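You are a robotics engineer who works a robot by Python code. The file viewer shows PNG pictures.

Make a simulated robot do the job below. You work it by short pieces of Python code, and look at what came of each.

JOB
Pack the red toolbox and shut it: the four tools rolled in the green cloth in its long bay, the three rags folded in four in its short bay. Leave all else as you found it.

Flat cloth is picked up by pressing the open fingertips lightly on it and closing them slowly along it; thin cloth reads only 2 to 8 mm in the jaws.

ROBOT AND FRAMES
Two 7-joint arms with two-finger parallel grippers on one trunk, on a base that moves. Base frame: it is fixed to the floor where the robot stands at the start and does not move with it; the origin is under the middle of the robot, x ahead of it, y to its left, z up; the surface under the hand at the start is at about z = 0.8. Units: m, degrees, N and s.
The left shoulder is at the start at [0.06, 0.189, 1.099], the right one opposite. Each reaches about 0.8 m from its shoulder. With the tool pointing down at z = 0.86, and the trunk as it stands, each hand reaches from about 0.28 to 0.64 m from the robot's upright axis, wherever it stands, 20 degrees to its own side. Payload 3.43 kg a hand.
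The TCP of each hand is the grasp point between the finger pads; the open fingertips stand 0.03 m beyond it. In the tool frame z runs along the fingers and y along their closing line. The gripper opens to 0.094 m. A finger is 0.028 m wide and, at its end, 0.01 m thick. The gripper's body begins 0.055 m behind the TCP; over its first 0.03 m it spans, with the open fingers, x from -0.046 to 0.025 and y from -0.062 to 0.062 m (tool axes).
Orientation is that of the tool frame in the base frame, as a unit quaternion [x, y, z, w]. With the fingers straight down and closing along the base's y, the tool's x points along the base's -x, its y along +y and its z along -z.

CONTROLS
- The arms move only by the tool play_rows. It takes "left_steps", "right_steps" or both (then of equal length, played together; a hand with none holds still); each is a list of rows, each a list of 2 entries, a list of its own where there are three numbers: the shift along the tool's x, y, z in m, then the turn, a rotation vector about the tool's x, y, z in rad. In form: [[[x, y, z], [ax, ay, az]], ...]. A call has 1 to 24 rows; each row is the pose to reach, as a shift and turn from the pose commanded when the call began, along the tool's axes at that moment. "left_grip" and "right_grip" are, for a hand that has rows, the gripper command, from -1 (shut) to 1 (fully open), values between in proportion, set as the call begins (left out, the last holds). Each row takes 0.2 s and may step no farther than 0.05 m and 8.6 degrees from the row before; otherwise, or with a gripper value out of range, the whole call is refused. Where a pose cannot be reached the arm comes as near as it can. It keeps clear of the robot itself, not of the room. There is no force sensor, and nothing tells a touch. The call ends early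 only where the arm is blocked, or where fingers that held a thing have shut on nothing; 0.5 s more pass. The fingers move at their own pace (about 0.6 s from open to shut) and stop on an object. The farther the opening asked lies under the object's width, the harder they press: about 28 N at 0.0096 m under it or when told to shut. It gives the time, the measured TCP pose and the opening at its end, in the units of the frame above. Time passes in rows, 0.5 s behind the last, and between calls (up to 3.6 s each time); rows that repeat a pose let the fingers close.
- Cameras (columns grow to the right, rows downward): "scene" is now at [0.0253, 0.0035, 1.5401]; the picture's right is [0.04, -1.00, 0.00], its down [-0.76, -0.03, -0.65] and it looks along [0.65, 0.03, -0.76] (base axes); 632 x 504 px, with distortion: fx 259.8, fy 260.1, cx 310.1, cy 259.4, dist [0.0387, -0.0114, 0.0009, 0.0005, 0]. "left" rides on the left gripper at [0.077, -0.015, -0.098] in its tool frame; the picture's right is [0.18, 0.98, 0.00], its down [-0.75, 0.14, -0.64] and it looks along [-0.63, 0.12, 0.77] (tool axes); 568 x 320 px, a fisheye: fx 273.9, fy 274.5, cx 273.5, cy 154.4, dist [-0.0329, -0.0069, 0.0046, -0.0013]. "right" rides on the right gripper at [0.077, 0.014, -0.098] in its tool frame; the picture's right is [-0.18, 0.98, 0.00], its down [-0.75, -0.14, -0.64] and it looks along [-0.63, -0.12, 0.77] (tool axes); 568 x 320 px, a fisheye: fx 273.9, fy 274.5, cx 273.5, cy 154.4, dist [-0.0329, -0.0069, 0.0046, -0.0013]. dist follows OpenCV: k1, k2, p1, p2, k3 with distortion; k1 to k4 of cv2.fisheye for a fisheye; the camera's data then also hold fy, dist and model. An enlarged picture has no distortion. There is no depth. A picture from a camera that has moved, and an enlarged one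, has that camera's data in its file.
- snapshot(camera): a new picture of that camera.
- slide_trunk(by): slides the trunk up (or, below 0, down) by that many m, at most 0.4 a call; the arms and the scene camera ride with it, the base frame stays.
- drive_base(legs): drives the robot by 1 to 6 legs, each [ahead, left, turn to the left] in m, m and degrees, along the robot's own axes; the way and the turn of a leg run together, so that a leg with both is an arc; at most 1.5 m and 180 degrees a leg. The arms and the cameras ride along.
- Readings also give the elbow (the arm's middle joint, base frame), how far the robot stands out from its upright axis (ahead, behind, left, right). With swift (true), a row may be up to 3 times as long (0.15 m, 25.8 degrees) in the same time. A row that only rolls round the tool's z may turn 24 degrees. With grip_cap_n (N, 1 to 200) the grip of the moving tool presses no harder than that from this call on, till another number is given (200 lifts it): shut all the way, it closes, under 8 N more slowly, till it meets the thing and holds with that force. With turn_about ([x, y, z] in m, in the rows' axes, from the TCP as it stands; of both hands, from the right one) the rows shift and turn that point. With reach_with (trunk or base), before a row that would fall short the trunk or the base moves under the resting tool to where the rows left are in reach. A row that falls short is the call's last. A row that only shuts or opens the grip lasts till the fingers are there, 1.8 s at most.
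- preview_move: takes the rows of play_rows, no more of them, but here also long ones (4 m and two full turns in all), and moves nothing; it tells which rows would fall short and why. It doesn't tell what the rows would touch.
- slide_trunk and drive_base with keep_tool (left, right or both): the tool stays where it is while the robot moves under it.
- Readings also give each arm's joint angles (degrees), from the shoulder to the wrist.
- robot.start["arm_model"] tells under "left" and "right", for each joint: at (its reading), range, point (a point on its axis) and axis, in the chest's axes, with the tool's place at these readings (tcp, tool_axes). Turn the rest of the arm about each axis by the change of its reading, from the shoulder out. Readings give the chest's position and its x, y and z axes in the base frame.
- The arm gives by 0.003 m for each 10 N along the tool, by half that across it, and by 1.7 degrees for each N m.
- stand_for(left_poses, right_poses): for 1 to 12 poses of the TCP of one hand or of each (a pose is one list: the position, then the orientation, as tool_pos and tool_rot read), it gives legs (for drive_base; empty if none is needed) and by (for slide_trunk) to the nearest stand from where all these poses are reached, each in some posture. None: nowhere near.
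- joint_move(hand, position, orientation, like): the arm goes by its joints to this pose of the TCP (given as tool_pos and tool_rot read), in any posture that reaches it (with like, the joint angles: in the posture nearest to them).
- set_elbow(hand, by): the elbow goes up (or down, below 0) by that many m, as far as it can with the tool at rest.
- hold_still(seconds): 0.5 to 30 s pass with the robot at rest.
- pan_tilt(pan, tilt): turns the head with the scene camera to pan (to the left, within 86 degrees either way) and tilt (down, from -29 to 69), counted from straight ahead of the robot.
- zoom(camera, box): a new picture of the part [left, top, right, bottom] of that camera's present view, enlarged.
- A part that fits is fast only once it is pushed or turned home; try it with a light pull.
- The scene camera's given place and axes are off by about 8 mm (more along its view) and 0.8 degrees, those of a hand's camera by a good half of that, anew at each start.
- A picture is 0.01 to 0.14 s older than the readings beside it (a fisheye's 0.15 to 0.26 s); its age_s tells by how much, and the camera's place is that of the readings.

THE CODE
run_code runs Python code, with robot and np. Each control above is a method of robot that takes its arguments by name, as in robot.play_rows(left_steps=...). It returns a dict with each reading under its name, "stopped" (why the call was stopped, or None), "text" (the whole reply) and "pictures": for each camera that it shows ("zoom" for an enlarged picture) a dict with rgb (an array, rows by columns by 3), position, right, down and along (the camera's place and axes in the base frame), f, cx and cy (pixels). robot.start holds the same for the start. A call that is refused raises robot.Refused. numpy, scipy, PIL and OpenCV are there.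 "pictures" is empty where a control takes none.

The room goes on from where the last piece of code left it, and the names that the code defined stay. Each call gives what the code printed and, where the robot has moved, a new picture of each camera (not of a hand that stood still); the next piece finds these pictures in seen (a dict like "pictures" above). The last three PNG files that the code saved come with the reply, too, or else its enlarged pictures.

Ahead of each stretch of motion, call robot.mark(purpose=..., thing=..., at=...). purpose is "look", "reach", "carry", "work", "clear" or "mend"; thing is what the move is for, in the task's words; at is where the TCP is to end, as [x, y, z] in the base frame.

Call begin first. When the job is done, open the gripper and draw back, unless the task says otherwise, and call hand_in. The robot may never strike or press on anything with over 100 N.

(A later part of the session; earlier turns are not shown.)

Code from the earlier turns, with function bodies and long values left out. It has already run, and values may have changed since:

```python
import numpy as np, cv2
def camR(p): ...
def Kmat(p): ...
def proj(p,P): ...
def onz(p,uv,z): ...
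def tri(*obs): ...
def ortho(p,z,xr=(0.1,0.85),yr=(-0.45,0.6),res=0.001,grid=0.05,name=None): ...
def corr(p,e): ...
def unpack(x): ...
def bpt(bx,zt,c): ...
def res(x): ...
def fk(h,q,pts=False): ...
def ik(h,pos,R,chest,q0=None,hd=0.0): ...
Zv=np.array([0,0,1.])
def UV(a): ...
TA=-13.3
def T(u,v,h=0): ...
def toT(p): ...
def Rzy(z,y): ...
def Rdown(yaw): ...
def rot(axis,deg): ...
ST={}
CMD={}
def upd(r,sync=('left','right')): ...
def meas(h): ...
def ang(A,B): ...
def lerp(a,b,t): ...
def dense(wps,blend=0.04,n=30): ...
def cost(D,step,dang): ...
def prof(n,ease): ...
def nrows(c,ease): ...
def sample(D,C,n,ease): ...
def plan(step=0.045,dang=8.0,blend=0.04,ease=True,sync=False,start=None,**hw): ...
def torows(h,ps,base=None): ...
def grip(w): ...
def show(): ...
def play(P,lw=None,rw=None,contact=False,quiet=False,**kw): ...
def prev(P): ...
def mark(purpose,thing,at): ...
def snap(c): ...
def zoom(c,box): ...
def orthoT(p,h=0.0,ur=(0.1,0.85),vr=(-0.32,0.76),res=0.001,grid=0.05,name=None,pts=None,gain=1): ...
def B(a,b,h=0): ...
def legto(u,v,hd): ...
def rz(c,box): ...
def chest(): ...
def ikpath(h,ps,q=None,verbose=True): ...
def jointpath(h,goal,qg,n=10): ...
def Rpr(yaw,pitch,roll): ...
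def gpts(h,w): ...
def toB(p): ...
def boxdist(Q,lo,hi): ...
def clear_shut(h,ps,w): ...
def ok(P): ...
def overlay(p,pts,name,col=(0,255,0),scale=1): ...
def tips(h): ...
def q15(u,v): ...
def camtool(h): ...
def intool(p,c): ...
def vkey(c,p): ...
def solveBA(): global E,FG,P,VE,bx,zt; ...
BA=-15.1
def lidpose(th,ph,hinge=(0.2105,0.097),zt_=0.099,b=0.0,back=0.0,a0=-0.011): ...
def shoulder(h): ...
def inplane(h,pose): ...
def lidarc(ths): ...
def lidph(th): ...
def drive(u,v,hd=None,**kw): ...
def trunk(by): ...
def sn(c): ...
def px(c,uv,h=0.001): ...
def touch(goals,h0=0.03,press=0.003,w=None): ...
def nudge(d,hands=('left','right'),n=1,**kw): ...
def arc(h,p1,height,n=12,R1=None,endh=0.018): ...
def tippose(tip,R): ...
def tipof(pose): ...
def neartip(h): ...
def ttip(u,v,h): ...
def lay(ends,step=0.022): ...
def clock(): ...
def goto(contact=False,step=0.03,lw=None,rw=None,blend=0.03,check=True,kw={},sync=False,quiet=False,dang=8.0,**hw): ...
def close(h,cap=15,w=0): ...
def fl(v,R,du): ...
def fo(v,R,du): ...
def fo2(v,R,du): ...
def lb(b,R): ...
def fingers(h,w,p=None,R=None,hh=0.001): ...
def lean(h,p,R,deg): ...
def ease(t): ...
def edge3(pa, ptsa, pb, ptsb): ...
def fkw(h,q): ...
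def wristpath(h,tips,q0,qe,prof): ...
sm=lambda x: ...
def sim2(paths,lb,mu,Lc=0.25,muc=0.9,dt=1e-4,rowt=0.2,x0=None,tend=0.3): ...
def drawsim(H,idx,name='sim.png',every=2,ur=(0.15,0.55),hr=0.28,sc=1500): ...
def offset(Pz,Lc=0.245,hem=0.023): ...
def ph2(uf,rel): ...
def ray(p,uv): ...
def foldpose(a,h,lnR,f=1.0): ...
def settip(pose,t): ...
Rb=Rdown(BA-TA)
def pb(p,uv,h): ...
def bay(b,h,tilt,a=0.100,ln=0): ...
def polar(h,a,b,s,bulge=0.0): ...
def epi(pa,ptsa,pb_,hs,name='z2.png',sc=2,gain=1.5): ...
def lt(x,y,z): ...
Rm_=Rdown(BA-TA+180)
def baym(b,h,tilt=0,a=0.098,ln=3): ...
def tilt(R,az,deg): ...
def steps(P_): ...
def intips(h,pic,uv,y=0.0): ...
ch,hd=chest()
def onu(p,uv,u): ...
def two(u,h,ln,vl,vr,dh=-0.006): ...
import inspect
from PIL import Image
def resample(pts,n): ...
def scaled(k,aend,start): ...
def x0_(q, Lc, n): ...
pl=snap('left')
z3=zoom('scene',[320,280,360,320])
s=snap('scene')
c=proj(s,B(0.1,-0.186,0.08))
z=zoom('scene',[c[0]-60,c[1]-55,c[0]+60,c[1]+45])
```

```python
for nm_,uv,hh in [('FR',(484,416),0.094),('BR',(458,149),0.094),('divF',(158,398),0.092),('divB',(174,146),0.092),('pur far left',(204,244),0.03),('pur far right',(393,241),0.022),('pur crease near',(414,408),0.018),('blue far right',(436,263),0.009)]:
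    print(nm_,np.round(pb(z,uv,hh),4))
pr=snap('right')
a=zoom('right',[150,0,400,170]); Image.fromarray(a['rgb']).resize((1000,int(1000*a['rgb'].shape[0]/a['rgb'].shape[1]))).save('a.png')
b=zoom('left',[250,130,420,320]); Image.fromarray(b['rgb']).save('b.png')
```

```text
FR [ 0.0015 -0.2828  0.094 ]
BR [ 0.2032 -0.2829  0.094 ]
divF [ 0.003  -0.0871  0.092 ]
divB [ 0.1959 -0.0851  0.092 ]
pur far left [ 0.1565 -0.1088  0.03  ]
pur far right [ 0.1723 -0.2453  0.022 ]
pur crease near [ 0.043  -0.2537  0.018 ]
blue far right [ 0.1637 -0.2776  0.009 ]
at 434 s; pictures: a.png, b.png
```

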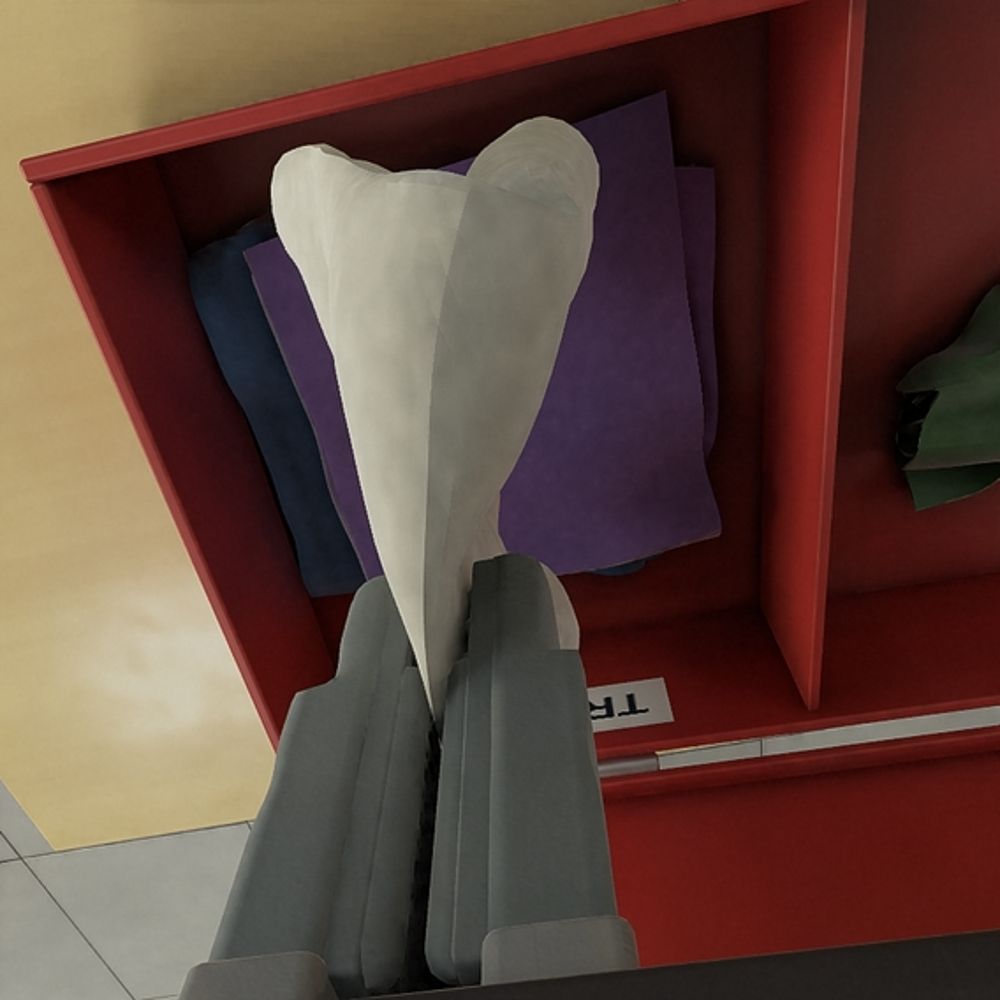

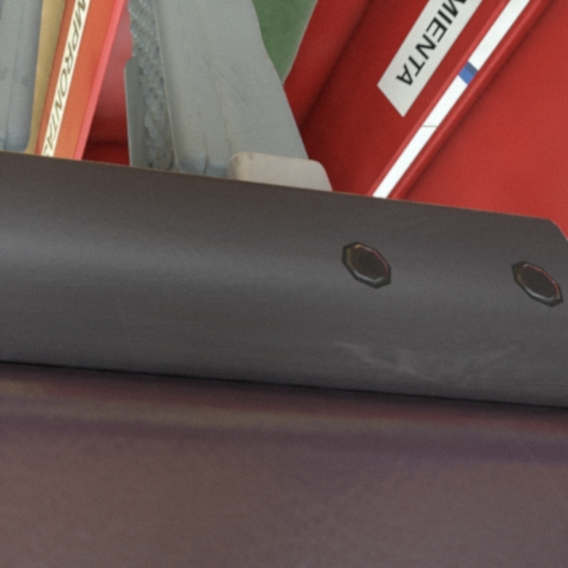

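```python
k=a['rgb'].shape[1]/1000
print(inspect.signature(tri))
for nm_,uz,ua in [('L',(272,362),(548,122)),('R',(366,372),(312,150)),('crease',(308,247),(435,172))]:
    try: p_,res=tri([(z,uz),(a,np.array(ua)*k)])
    except Exception as e: p_,res=tri((z,uz),(a,np.array(ua)*k))
    print(nm_,toB(p_).round(4),np.round(res,4))
```

```text
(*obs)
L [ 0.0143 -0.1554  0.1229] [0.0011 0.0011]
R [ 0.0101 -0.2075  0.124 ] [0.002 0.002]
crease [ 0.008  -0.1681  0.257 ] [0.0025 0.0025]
at 434 s; pictures: none, as the robot has not moved
```

```python
A0=0.098
first=[bay(-0.198,0.222,0,a=0.084),bay(-0.222,0.207,0,a=0.095),bay(-0.244,0.180,0,a=A0),bay(-0.260,0.156,0,a=A0),bay(-0.265,0.145,0,a=A0)]
lay_=[bay(b_,h_,0,a=A0) for b_,h_ in [(-0.259,0.136),(-0.243,0.129),(-0.222,0.118),(-0.201,0.101),(-0.182,0.079),(-0.166,0.059),(-0.157,0.045),(-0.153,0.038)]]
print(ok({'right':first+lay_}))
P={'right':first}; steps(P)
if ok(P):
    mark('carry','white rag',lay_[-1][0])
    r=play(P)
    z=zoom('scene',[300,245,400,335]); Image.fromarray(z['rgb']).save('z.png')
    a=zoom('right',[150,0,400,170]); Image.fromarray(a['rgb']).resize((1000,1000)).save('a.png')
```

```text
True
right 5 max turn 0.2 max step 0.035
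err {'right': ([-0.0012, 0.0001, 0.0005], np.float64(0.2))}
left T [0.5049 0.3689 0.2205] w 0.0239 q [18.0, 2.4, 32.8, 119.8, 0.5, 14.9, -109.0]
right T [ 0.6351 -0.0675  0.1755] w 0.0067 q [-4.9, 35.6, 18.1, 90.5, 0.2, 35.8, 6.1]
t 435.7 base T [0.1468 0.0879] -13.5 chest z 1.1914 stopped None
at 436 s; pictures: scene, right, z.png, a.png
```

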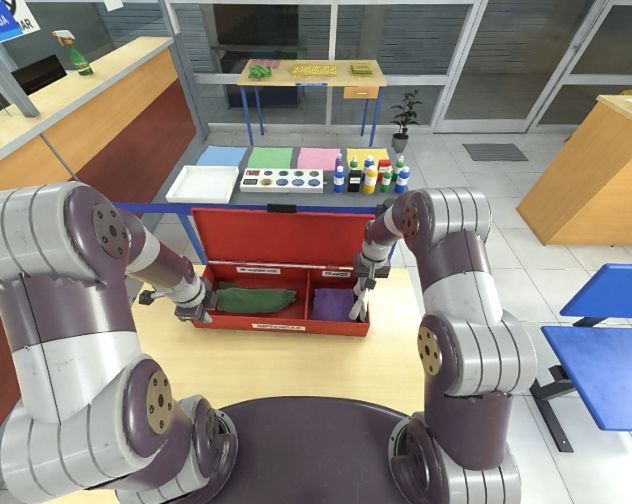

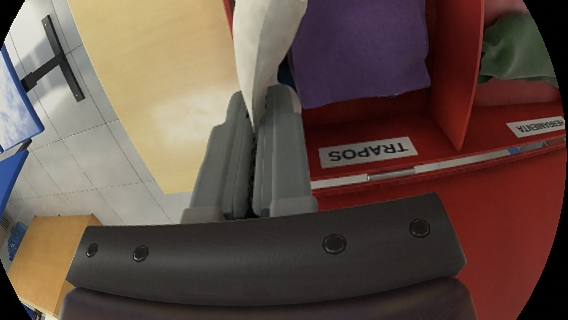

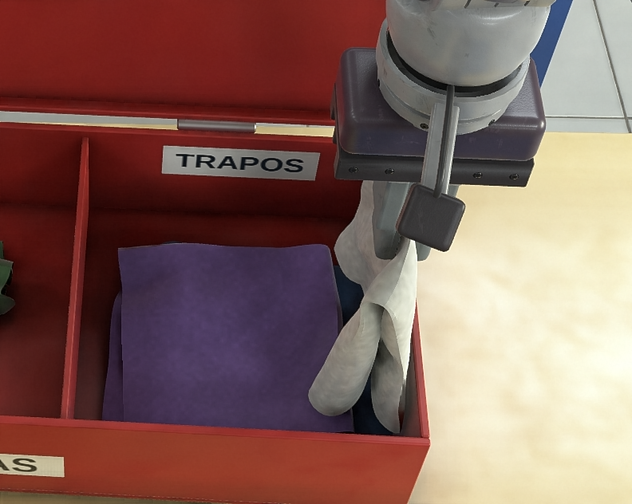

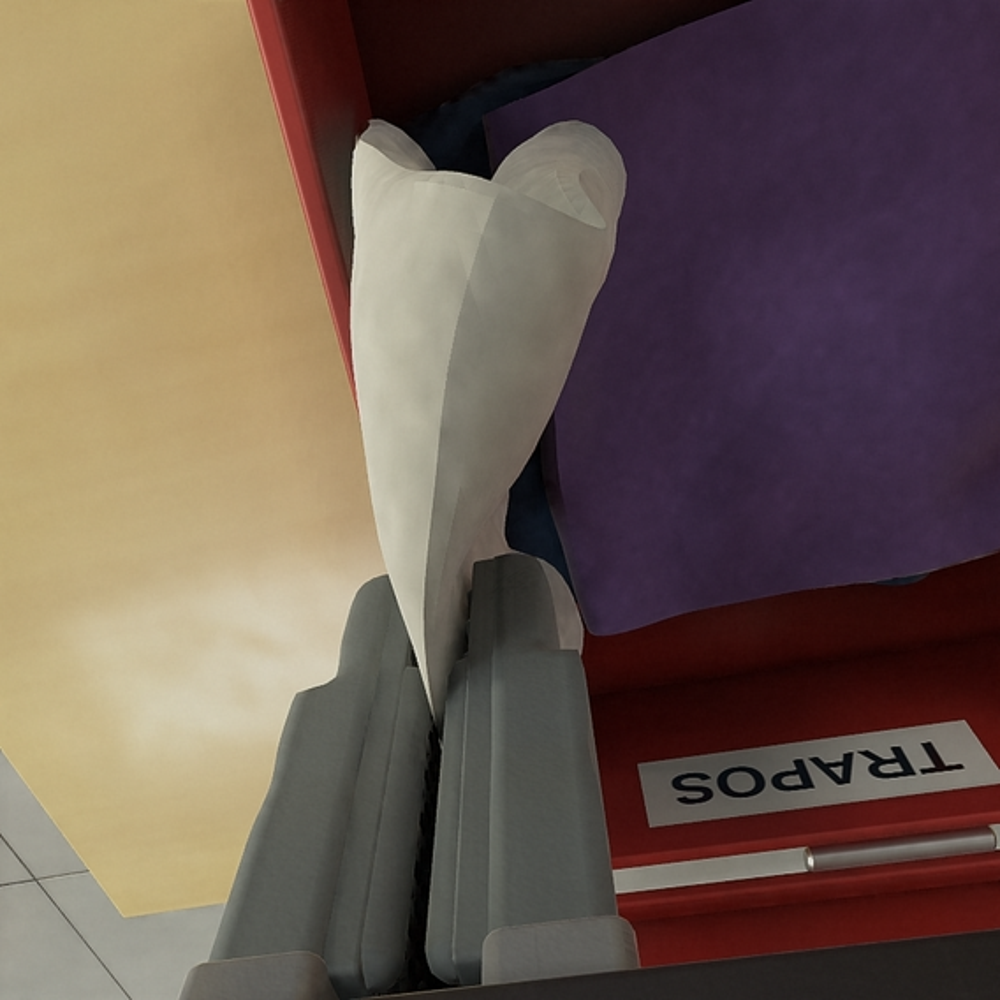

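```python
lay_=[bay(b_,h_,0,a=A0) for b_,h_ in [(-0.264,0.133),(-0.255,0.124),(-0.237,0.120),(-0.217,0.114),(-0.198,0.100),(-0.181,0.081),(-0.166,0.060),(-0.156,0.045),(-0.151,0.038)]]
P={'right':lay_[:5]}
if ok(P):
    r=play(P,contact=True)
    z=zoom('scene',[300,245,400,335]); Image.fromarray(z['rgb']).save('z.png')
    a=zoom('right',[130,0,400,170]); Image.fromarray(a['rgb']).resize((1000,1000)).save('a.png')
```

```text
err {'right': ([0.0004, -0.0002, -0.0001], np.float64(0.17))}
left T [0.505  0.369  0.2204] w 0.0239 q [18.0, 2.4, 32.8, 119.7, 0.5, 14.9, -108.9]
right T [ 0.6387 -0.0005  0.1299] w 0.0067 q [-13.6, 43.3, 19.0, 84.8, 0.0, 32.9, 14.9]
t 437.9 base T [0.1468 0.0879] -13.5 chest z 1.1914 stopped None
at 438 s; pictures: scene, right, z.png, a.png
```

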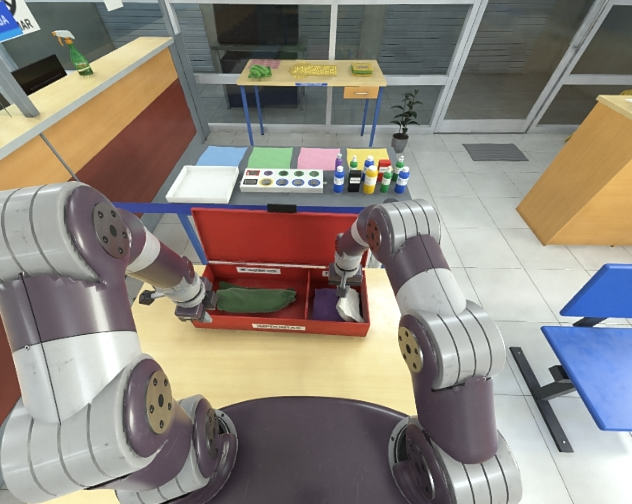

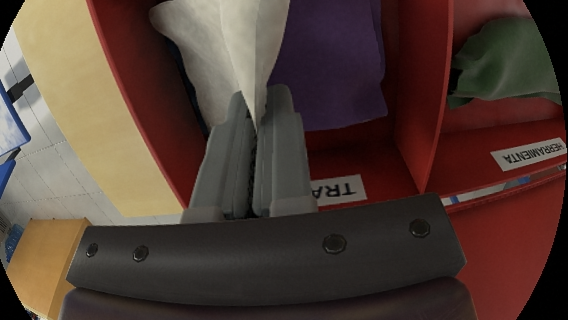

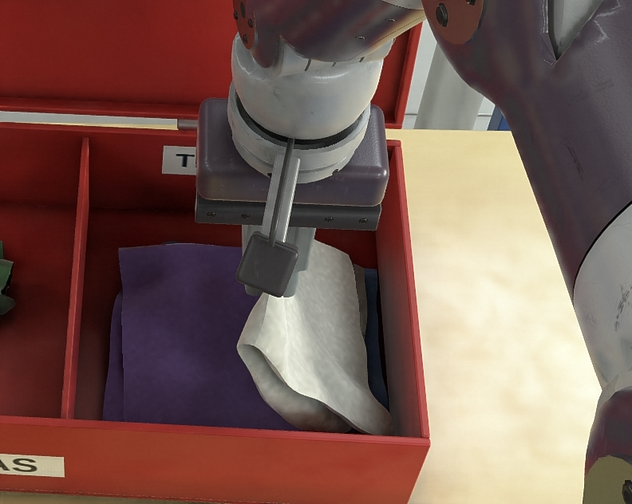

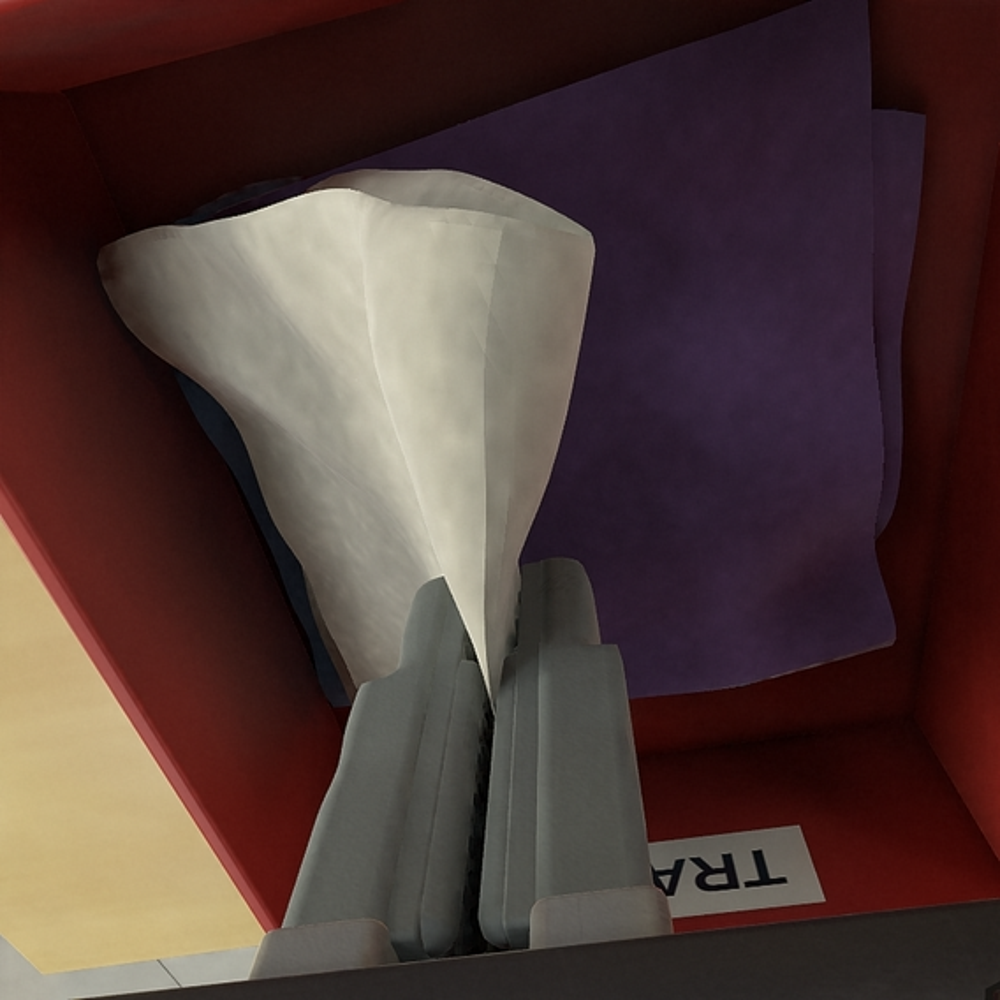

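```python
P={'right':lay_[5:]}
if ok(P):
    r=play(P,contact=True)
    z=zoom('scene',[295,250,385,335]); Image.fromarray(z['rgb']).save('z.png')
    a=zoom('right',[100,0,400,190]); Image.fromarray(a['rgb']).resize((1000,1000)).save('a.png')
    print(toB(tipof(meas('right'))))
```

```text
err {'right': ([0.0004, 0.0002, -0.0001], np.float64(0.2))}
left T [0.5053 0.3692 0.2202] w 0.0239 q [18.0, 2.5, 32.8, 119.7, 0.5, 14.9, -108.9]
right T [0.6402 0.0469 0.0679] w 0.0067 q [-19.3, 54.1, 19.3, 76.6, 0.0, 30.0, 20.7]
t 439.5 base T [0.1468 0.0879] -13.5 chest z 1.1914 stopped None
[ 0.0983 -0.1507  0.0379]
at 440 s; pictures: scene, right, z.png, a.png
```

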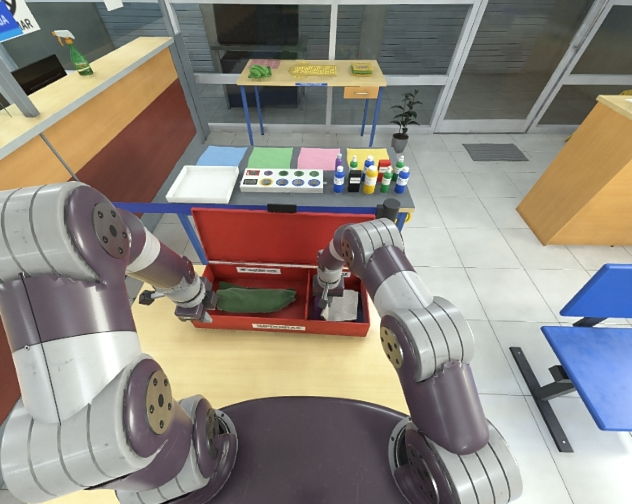

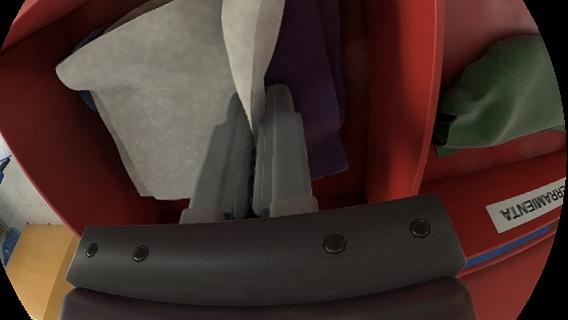

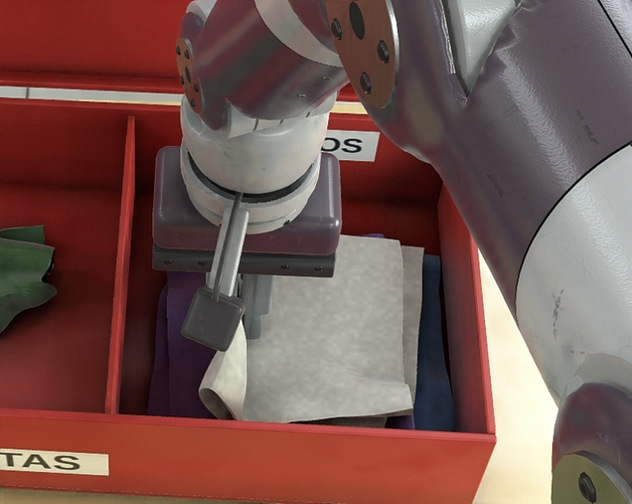

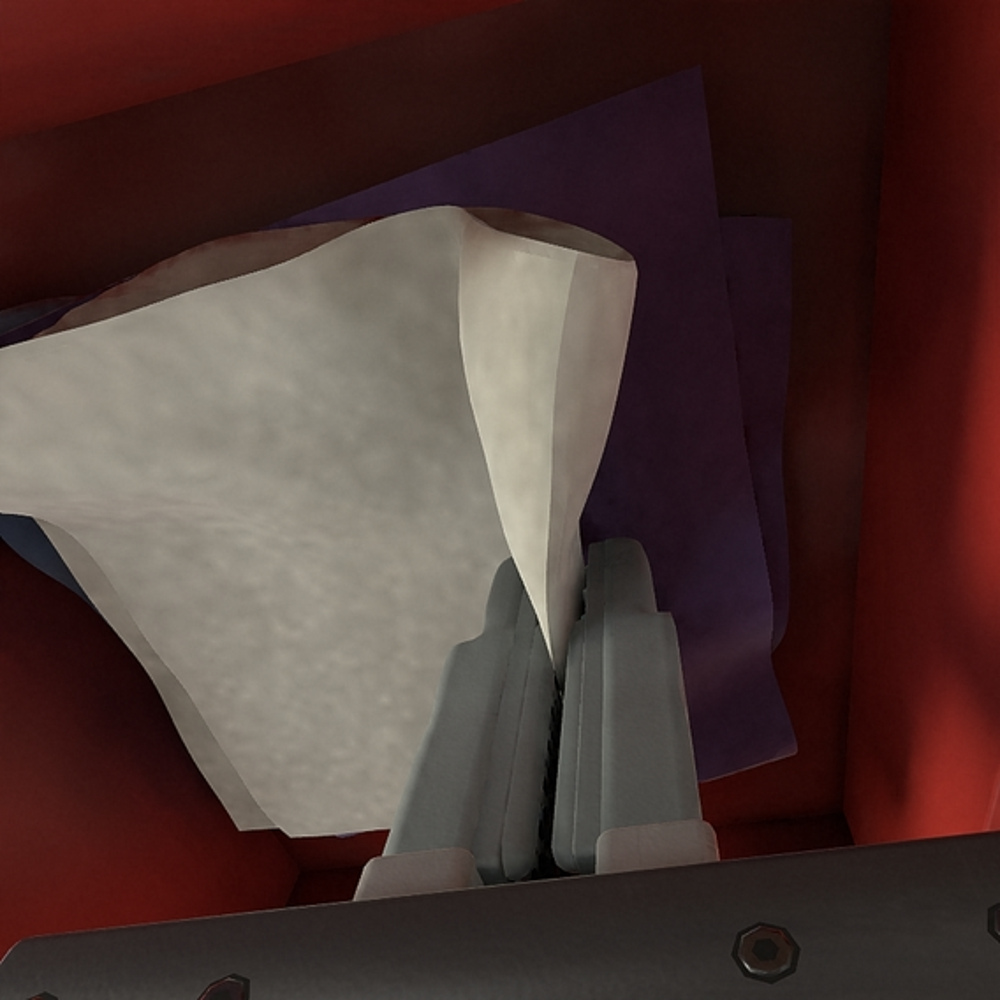

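```python
rel=[bay(b_,h_,0,a=A0) for b_,h_ in [(-0.150,0.037),(-0.147,0.036),(-0.138,0.036),(-0.129,0.039),(-0.127,0.052),(-0.131,0.085),(-0.138,0.12),(-0.147,0.15)]]
P={'right':rel}
if ok(P):
    mark('clear','white rag',rel[-1][0])
    r=play(P,rw=0.026,contact=True)
    z=zoom('scene',[295,255,385,340]); Image.fromarray(z['rgb']).save('z.png')
    a=zoom('right',[130,0,400,170]); Image.fromarray(a['rgb']).resize((1000,1000)).save('a.png')
```

```text
err {'right': ([0.0007, 0.0005, -0.0001], np.float64(0.2))}
left T [0.5053 0.369  0.2203] w 0.0239 q [17.9, 2.5, 32.8, 119.6, 0.5, 15.0, -108.9]
right T [0.6405 0.0512 0.1799] w 0.0258 q [-19.8, 40.1, 16.0, 82.7, 0.1, 41.2, 21.0]
t 441.6 base T [0.1468 0.0879] -13.5 chest z 1.1913 stopped None
at 442 s; pictures: scene, right, z.png, a.png
```

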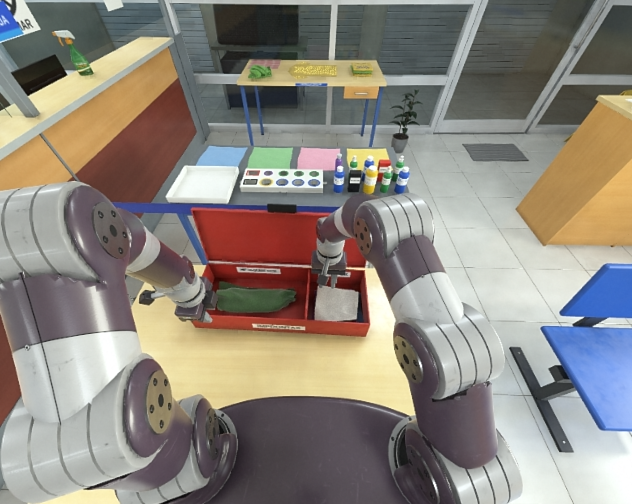

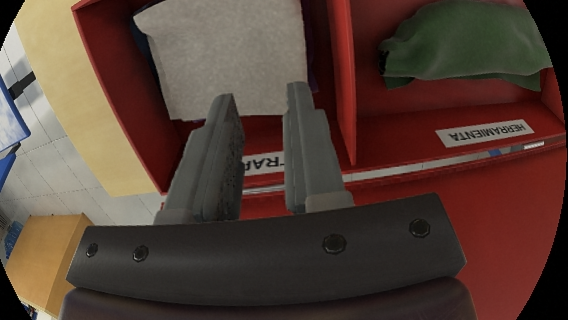

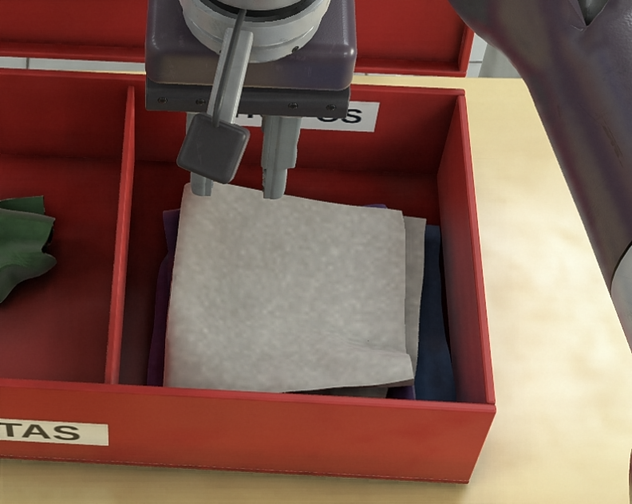

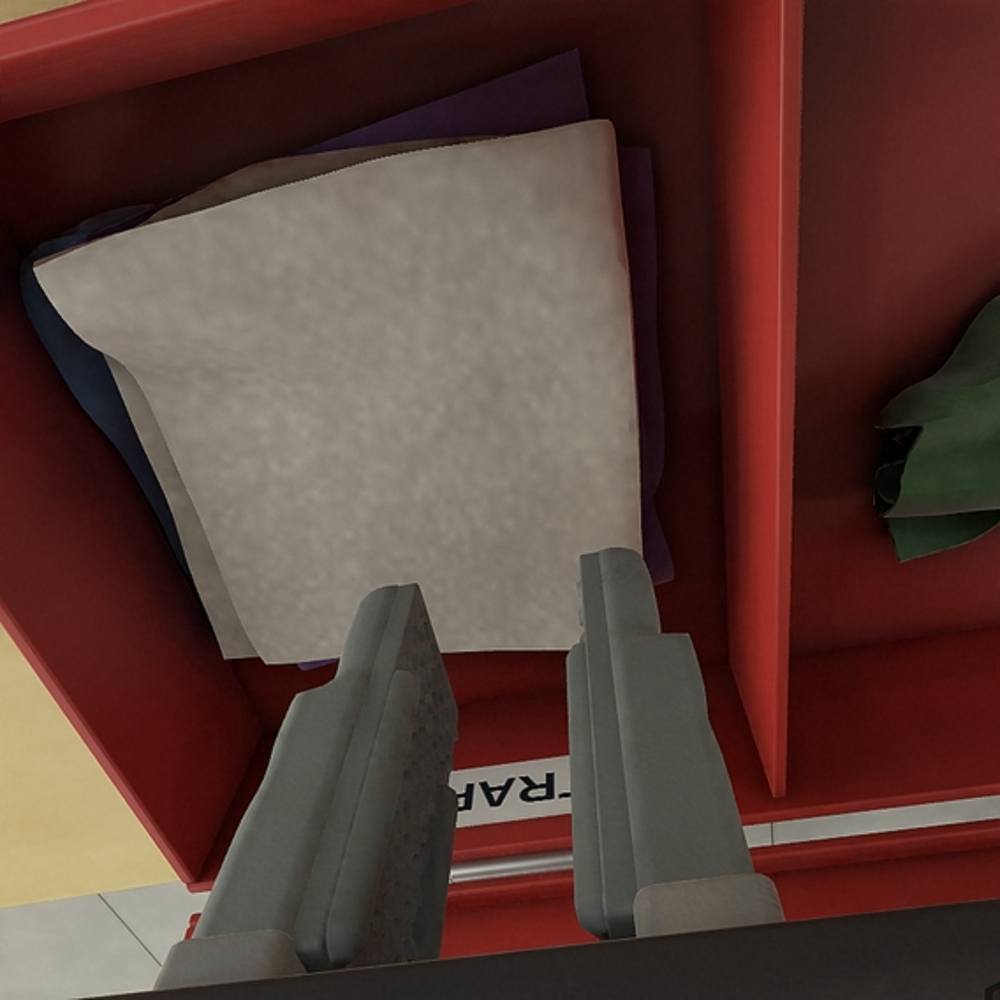

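```python
k=a['rgb'].shape[1]/1000
for nm_,uz,ua in [('near left',(165,385),(610,121)),('near right',(414,379),(34,266)),('far right top',(402,211),(266,664)),('far right low',(426,218),(226,659))]:
    p_,res=tri((z,uz),(a,np.array(ua)*k)); print(nm_,toB(p_).round(4),np.round(res,4))
g=zoom('scene',[190,245,320,345]); Image.fromarray(g['rgb']).resize((1106,882)).save('g.png')
g2=zoom('right',[350,0,568,130]); Image.fromarray(g2['rgb']).resize((900,900)).save('g2.png')
g3=zoom('left',[290,0,480,190]); Image.fromarray(g3['rgb']).resize((900,900)).save('g3.png')
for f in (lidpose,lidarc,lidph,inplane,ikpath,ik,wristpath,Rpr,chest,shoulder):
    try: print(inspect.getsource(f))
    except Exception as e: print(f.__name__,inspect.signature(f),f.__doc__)
```

```text
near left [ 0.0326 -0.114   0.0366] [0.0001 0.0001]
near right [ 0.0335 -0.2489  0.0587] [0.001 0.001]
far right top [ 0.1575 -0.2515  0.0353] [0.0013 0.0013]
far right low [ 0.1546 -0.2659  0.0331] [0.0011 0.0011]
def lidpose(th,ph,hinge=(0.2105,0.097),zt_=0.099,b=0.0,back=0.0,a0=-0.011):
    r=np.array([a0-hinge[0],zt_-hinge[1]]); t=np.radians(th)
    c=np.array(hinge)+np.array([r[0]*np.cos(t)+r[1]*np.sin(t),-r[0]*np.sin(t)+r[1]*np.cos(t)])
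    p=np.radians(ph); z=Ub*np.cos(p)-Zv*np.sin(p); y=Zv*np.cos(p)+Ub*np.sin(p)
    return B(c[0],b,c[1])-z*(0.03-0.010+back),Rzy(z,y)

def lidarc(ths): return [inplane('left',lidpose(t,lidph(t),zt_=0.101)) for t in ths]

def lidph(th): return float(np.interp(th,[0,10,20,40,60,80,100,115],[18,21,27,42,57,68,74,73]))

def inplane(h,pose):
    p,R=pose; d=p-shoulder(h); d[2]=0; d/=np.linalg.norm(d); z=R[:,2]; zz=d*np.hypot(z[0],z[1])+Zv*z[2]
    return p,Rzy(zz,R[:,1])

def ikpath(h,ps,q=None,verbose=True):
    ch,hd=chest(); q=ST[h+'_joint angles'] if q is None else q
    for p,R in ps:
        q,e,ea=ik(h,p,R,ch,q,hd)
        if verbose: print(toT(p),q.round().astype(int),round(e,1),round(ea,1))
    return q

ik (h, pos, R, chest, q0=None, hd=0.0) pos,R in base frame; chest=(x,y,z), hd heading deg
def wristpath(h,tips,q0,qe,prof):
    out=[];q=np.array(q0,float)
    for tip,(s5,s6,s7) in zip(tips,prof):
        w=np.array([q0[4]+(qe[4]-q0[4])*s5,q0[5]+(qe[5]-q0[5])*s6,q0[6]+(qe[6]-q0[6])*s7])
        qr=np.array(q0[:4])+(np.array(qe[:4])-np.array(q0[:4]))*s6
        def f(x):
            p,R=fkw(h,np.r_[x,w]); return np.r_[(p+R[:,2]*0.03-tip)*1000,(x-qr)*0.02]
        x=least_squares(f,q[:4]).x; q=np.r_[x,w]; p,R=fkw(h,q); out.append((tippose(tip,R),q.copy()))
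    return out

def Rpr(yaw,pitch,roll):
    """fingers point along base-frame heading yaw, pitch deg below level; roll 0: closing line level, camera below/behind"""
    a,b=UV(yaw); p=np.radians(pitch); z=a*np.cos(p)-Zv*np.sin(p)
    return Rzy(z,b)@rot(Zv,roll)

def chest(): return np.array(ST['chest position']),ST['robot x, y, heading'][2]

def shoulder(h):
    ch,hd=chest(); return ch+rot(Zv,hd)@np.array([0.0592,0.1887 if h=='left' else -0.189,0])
at 442 s; pictures: g.png, g2.png, g3.png
```

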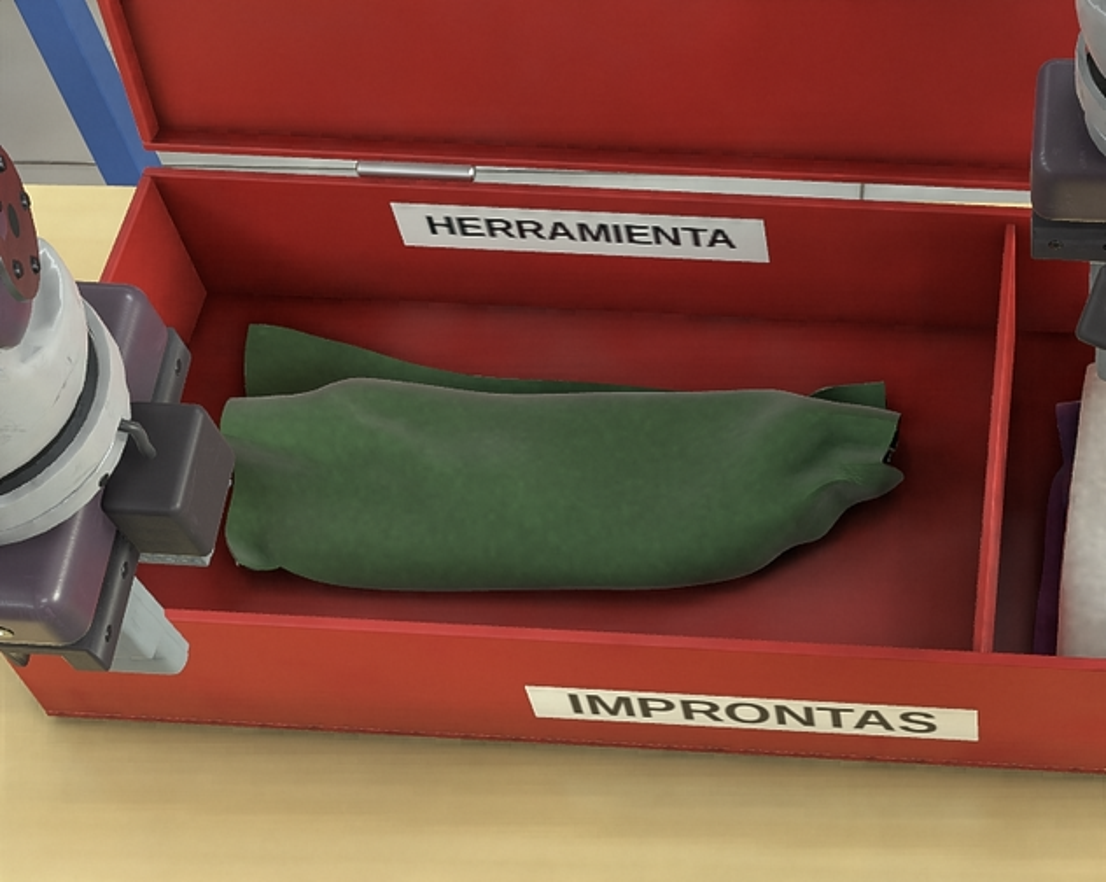

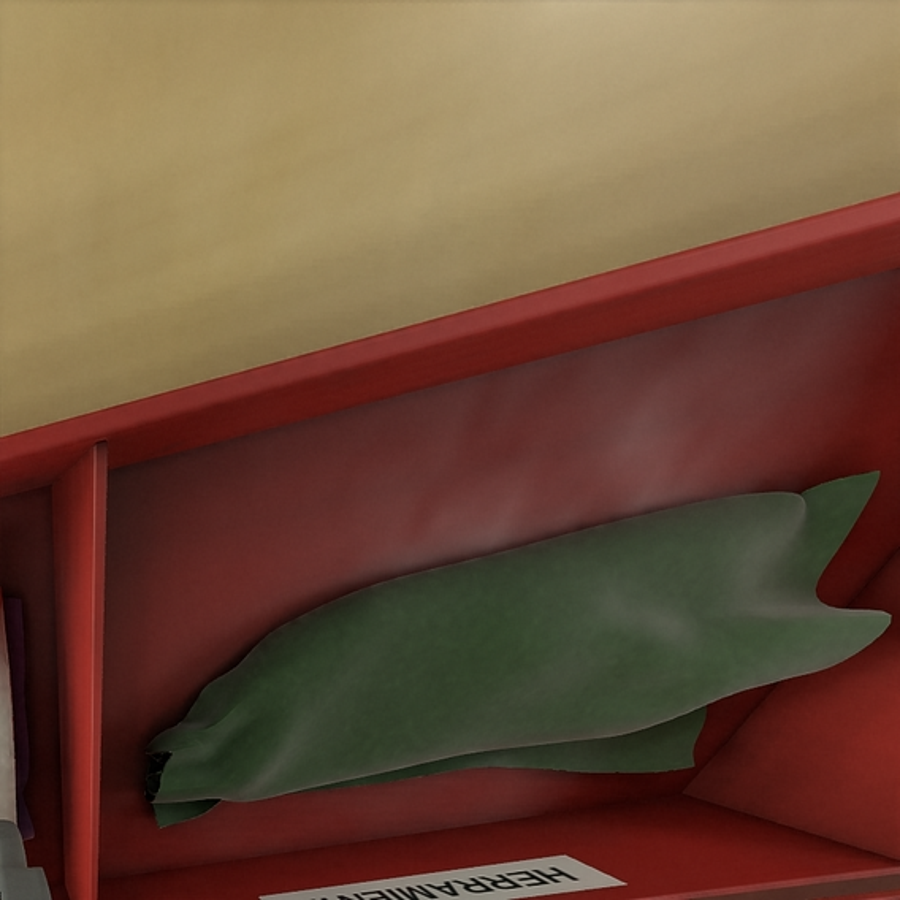

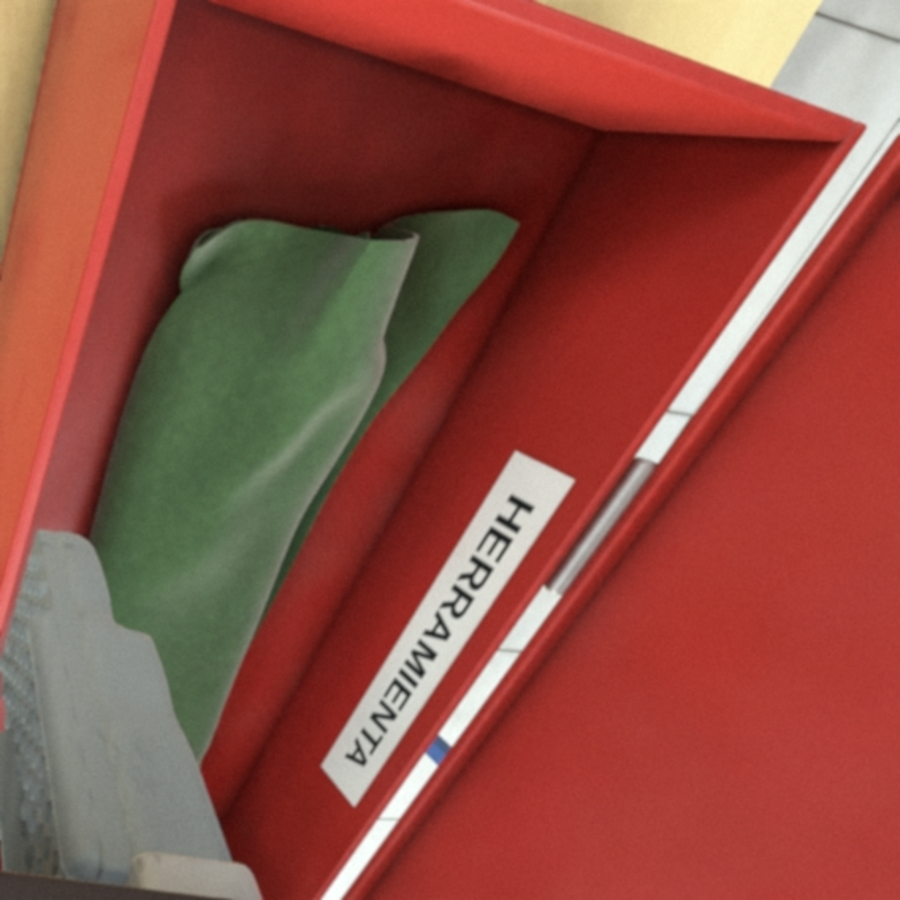

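```python
c1=zoom('scene',[330,300,368,330]); Image.fromarray(c1['rgb']).resize((1106,882)).save('c1.png')
c2=zoom('right',[120,0,230,70]); Image.fromarray(c2['rgb']).resize((1000,1000)).save('c2.png')
```

```text
at 442 s; pictures: c1.png, c2.png
```

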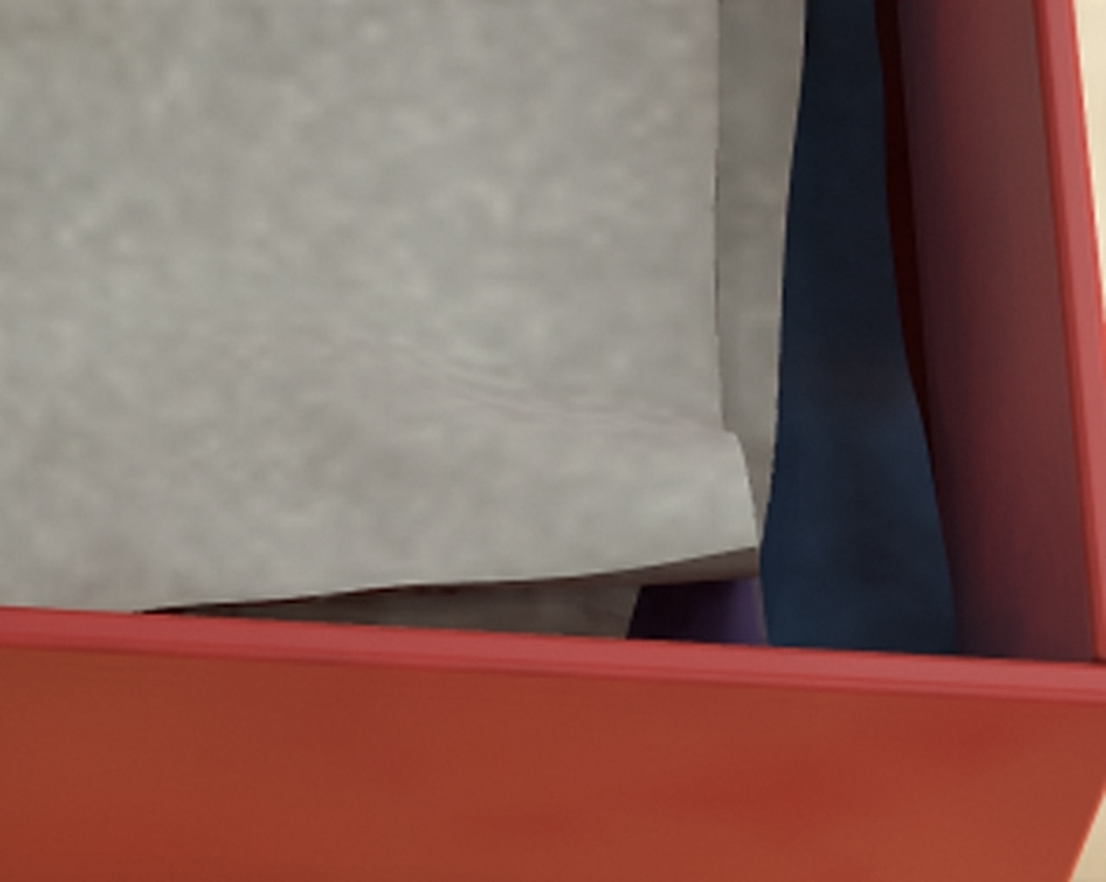

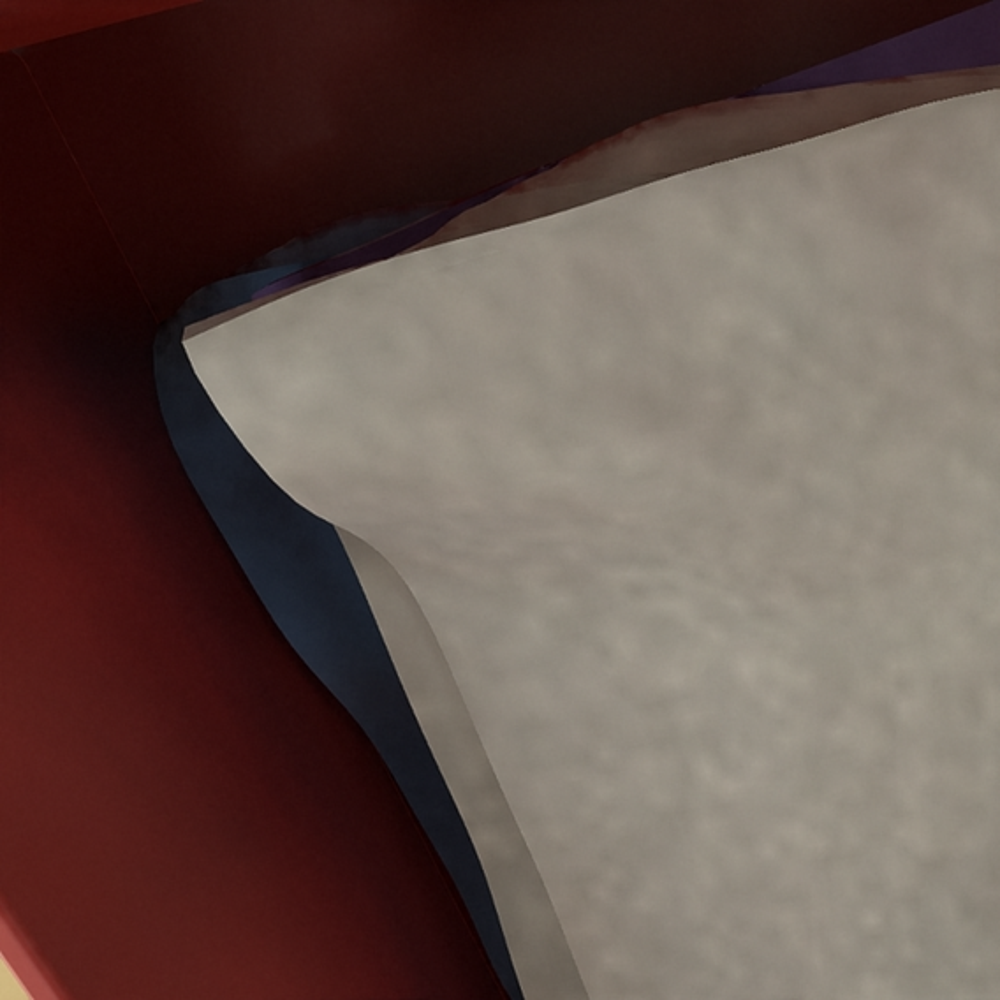

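```python
zt=zoom('scene',[250,190,315,240]); Image.fromarray(zt['rgb']).save('zt.png')
def tabpt(th,b,a0=-0.026,zt_=0.099,hinge=(0.2105,0.097)):
    r_=np.array([a0-hinge[0],zt_-hinge[1]]); t=np.radians(th)
    c=np.array(hinge)+np.array([r_[0]*np.cos(t)+r_[1]*np.sin(t),-r_[0]*np.sin(t)+r_[1]*np.cos(t)])
    return B(c[0],b,c[1])
for th in (98,100,103,106,109):
    print(th,[proj(zt,tabpt(th,b_)).round().tolist() for b_ in (0.045,-0.045)],[proj(zt,tabpt(th,b_,a0=0)).round().tolist() for b_ in (0.045,-0.045)])
am=robot.start['arm_model']['left']; 
print([ (j['range']) for j in (am['joints'] if 'joints' in am else am)] if True else '')
ch,hd=chest()
for dz in (0.0,0.06,0.11):
    print('dz',dz); q=np.array(ST['left_joint angles'])
    for th in (103,90,75,60,45,30,15,0):
        p,R=lidarc([th])[0]; q,e,ea=ik('left',p,R,ch+Zv*dz,q,hd); print(th,toT(p).round(3),q.round().astype(int),round(e,1),round(ea,1))
```

```text
98 [[155.0, 160.0], [448.0, 171.0]] [[164.0, 233.0], [450.0, 244.0]]
100 [[160.0, 147.0], [450.0, 158.0]] [[168.0, 221.0], [452.0, 232.0]]
103 [[167.0, 129.0], [454.0, 140.0]] [[174.0, 205.0], [456.0, 216.0]]
106 [[175.0, 114.0], [458.0, 124.0]] [[181.0, 191.0], [459.0, 201.0]]
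109 [[182.0, 101.0], [462.0, 111.0]] [[187.0, 179.0], [462.0, 189.0]]
Traceback (most recent call last):
  File "code237", line 10, in <module>
    print([ (j['range']) for j in (am['joints'] if 'joints' in am else am)] if True else '')
             ~^^^^^^^^^
TypeError: string indices must be integers, not 'str'
at 442 s; pictures: zt.png
```

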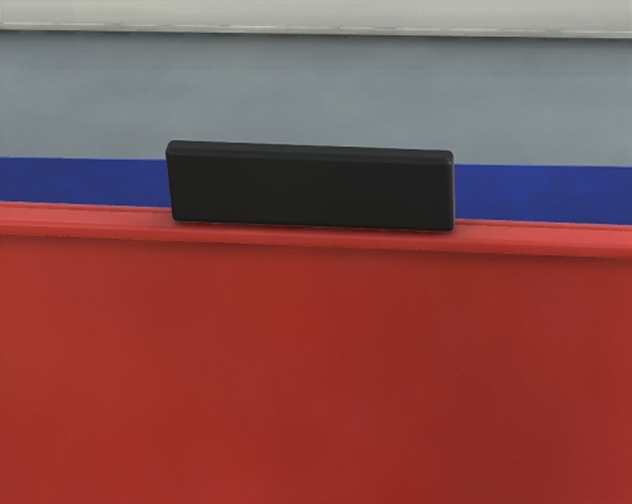

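```python
print({k:(np.round(v,1).tolist() if k=='range' else '...') for k,v in am.items()})
ch,hd=chest()
for dz in (0.0,0.06,0.11,0.15):
    print('dz',dz); q=np.array(ST['left_joint angles'])
    for th in (103,90,75,60,45,30,15,0):
        p,R=lidarc([th])[0]; q,e,ea=ik('left',p,R,ch+Zv*dz,q,hd); print(th,toT(p).round(3),q.round().astype(int),round(e,1),round(ea,1))
print(toT(shoulder('left')),toT(shoulder('right')))
```

```text
{'at': '...', 'range': [[-129.0, 129.0], [-18.0, 155.0], [-26.0, 95.0], [2.0, 147.0], [-164.0, 164.0], [-115.0, 55.0], [-172.0, 172.0]], 'point': '...', 'axis': '...', 'slides': '...', 'tcp': '...', 'tool_axes': '...'}
dz 0.0
103 [0.805 0.193 0.331] [ -8  55 -12  64   0  55 -84] 6.8 1.7
90 [0.754 0.194 0.337] [ -8  43  -9  82   0  46 -84] 0.0 0.0
75 [0.695 0.196 0.33 ] [ -9  28  -4 104   0  27 -83] 0.0 0.0
60 [0.639 0.198 0.308] [-10  17   3 123   0   4 -83] 0.0 0.0
45 [0.589 0.199 0.271] [-11  12  14 138   0 -28 -83] 0.0 0.0
30 [0.551 0.2   0.223] [-12  18  33 140   0 -65 -84] 0.0 0.0
15 [0.526 0.201 0.166] [-13  33  52 126   0 -97 -85] 0.0 0.0
0 [0.517 0.202 0.107] [ -13   49   59  109    0 -110  -86] 0.0 0.0
dz 0.06
103 [0.805 0.193 0.331] [ -8  53   4  54   0  52 -84] 0.0 0.0
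90 [0.754 0.194 0.337] [ -8  37  12  74   0  38 -84] 0.0 0.0
75 [0.695 0.196 0.33 ] [ -9  22  20  93   0  19 -83] 0.0 0.0
60 [0.639 0.198 0.308] [-10  11  30 110   0  -4 -83] 0.0 0.0
45 [0.589 0.199 0.271] [-11   7  44 120   0 -34 -83] 0.0 0.0
30 [0.551 0.2   0.223] [-12  12  62 116   0 -66 -84] 0.0 0.0
15 [0.526 0.201 0.166] [-13  28  77 100   0 -91 -85] 0.0 0.0
0 [0.517 0.202 0.107] [ -14   49   80   80    0 -101  -86] 0.0 0.0
dz 0.11
103 [0.805 0.193 0.331] [ -8  56   6  56   0  46 -84] 0.0 0.0
90 [0.754 0.194 0.337] [ -8  41  14  75   0  31 -84] 0.0 0.0
75 [0.695 0.196 0.33 ] [ -9  27  23  93   0  12 -83] 0.0 0.0
60 [0.639 0.198 0.308] [-10  18  33 108   0 -12 -83] 0.0 0.0
45 [0.589 0.199 0.271] [-11  16  48 115   0 -43 -83] 0.0 0.0
30 [0.551 0.2   0.223] [-12  25  64 108   0 -73 -84] 0.0 0.0
15 [0.526 0.201 0.166] [-13  44  74  90   0 -94 -85] 0.0 0.0
0 [0.517 0.202 0.107] [ -14   65   73   72    0 -102  -86] 0.0 0.0
dz 0.15
103 [0.805 0.193 0.331] [ -8  60   7  55   0  41 -84] 0.0 0.0
90 [0.754 0.194 0.337] [ -8  45  16  74   0  26 -84] 0.0 0.0
75 [0.695 0.196 0.33 ] [ -9  32  25  92   0   7 -83] 0.0 0.0
60 [0.639 0.198 0.308] [-10  24  35 105   0 -18 -83] 0.0 0.0
45 [0.589 0.199 0.271] [-11  25  49 110   0 -48 -83] 0.0 0.0
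30 [0.551 0.2   0.223] [-12  36  64 101   0 -76 -84] 0.0 0.0
15 [0.526 0.201 0.166] [-13  56  70  83   0 -95 -85] 0.0 0.0
0 [0.517 0.202 0.107] [ -14   77   66   66    0 -101  -86] 0.0 0.0
[0.2099 0.2761 0.385 ] [ 0.2086 -0.1016  0.385 ]
at 442 s; pictures: none, as the robot has not moved
```

```python
def ph2(th): return float(np.interp(th,[0,10,20,40,60,80,95,103],[18,21,27,42,57,68,71,71]))
def lid2(th,back=None,dz=0.0,b=0.022):
    if back is None: back=float(np.interp(th,[0,20,70,90,103],[0.002,0.001,0.002,0.005,0.008]))
    p,R=inplane('left',lidpose(th,ph2(th),zt_=0.100,b=b,back=back)); return p+Zv*dz,R
so=lid2(102,back=0.05)
mid=(T(0.64,0.29,0.345),lean('left',T(0.64,0.29,0.345),Rdown(-90),18))
Pp={'left':[mid,so]+[lid2(t) for t in (102,95,85,75,65,55,45,35,25,15,8,0)]+[lid2(0,back=0.04)]}
print(robot.preview_move(left_steps=torows('left',Pp['left']))['text'])
ikpath('left',Pp['left'])
```

```text
left hand would fall short: row 2, 12, 13, 14, 15 (row 2: joint 6 at its end (1 is at the shoulder); short by 0.012 m and 0.0 degrees; the last pose is in reach with the trunk moved by 0.1 m; with reach_with the robot looks for a place from which the rows are in reach)
[0.64  0.29  0.345] [  2   8  19  98   0  37 -92] 0.0 0.0
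[0.7839 0.2152 0.3792] [ -6  47 -12  71   0  55 -86] 3.9 1.0
[0.7976 0.2148 0.3393] [ -6  52 -12  66   0  54 -86] 0.0 0.0
[0.7715 0.2156 0.3421] [ -6  46 -10  76   0  49 -86] 0.0 0.0
[0.7327 0.2168 0.3406] [ -6  36  -7  91   0  39 -86] 0.0 0.0
[0.6938 0.218  0.3324] [ -7  27  -3 104   0  27 -85] 0.0 0.0
[0.6558 0.2192 0.3179] [ -7  19   1 118   0  12 -85] 0.0 0.0
[0.6202 0.2203 0.2976] [ -8  14   7 129   0  -6 -85] 0.0 0.0
[0.5883 0.2213 0.2711] [ -8  12  14 138   0 -28 -85] 0.0 0.0
[0.5613 0.2222 0.2397] [ -9  14  26 141   0 -54 -86] 0.0 0.0
[0.5402 0.2228 0.2041] [ -9  22  41 137   0 -79 -86] 0.0 0.0
[0.5252 0.2233 0.1659] [ -9  33  53 126   0 -98 -87] 0.0 0.0
[0.5186 0.2235 0.1383] [  -9   41   58  118    0 -106  -87] 0.0 0.0
[0.5154 0.2236 0.1068] [ -10   49   61  109    0 -111  -88] 0.0 0.0
[0.4793 0.2248 0.1185] [ -11   43   72  108    0 -115  -87] 0.0 0.0
at 442 s; pictures: scene
```

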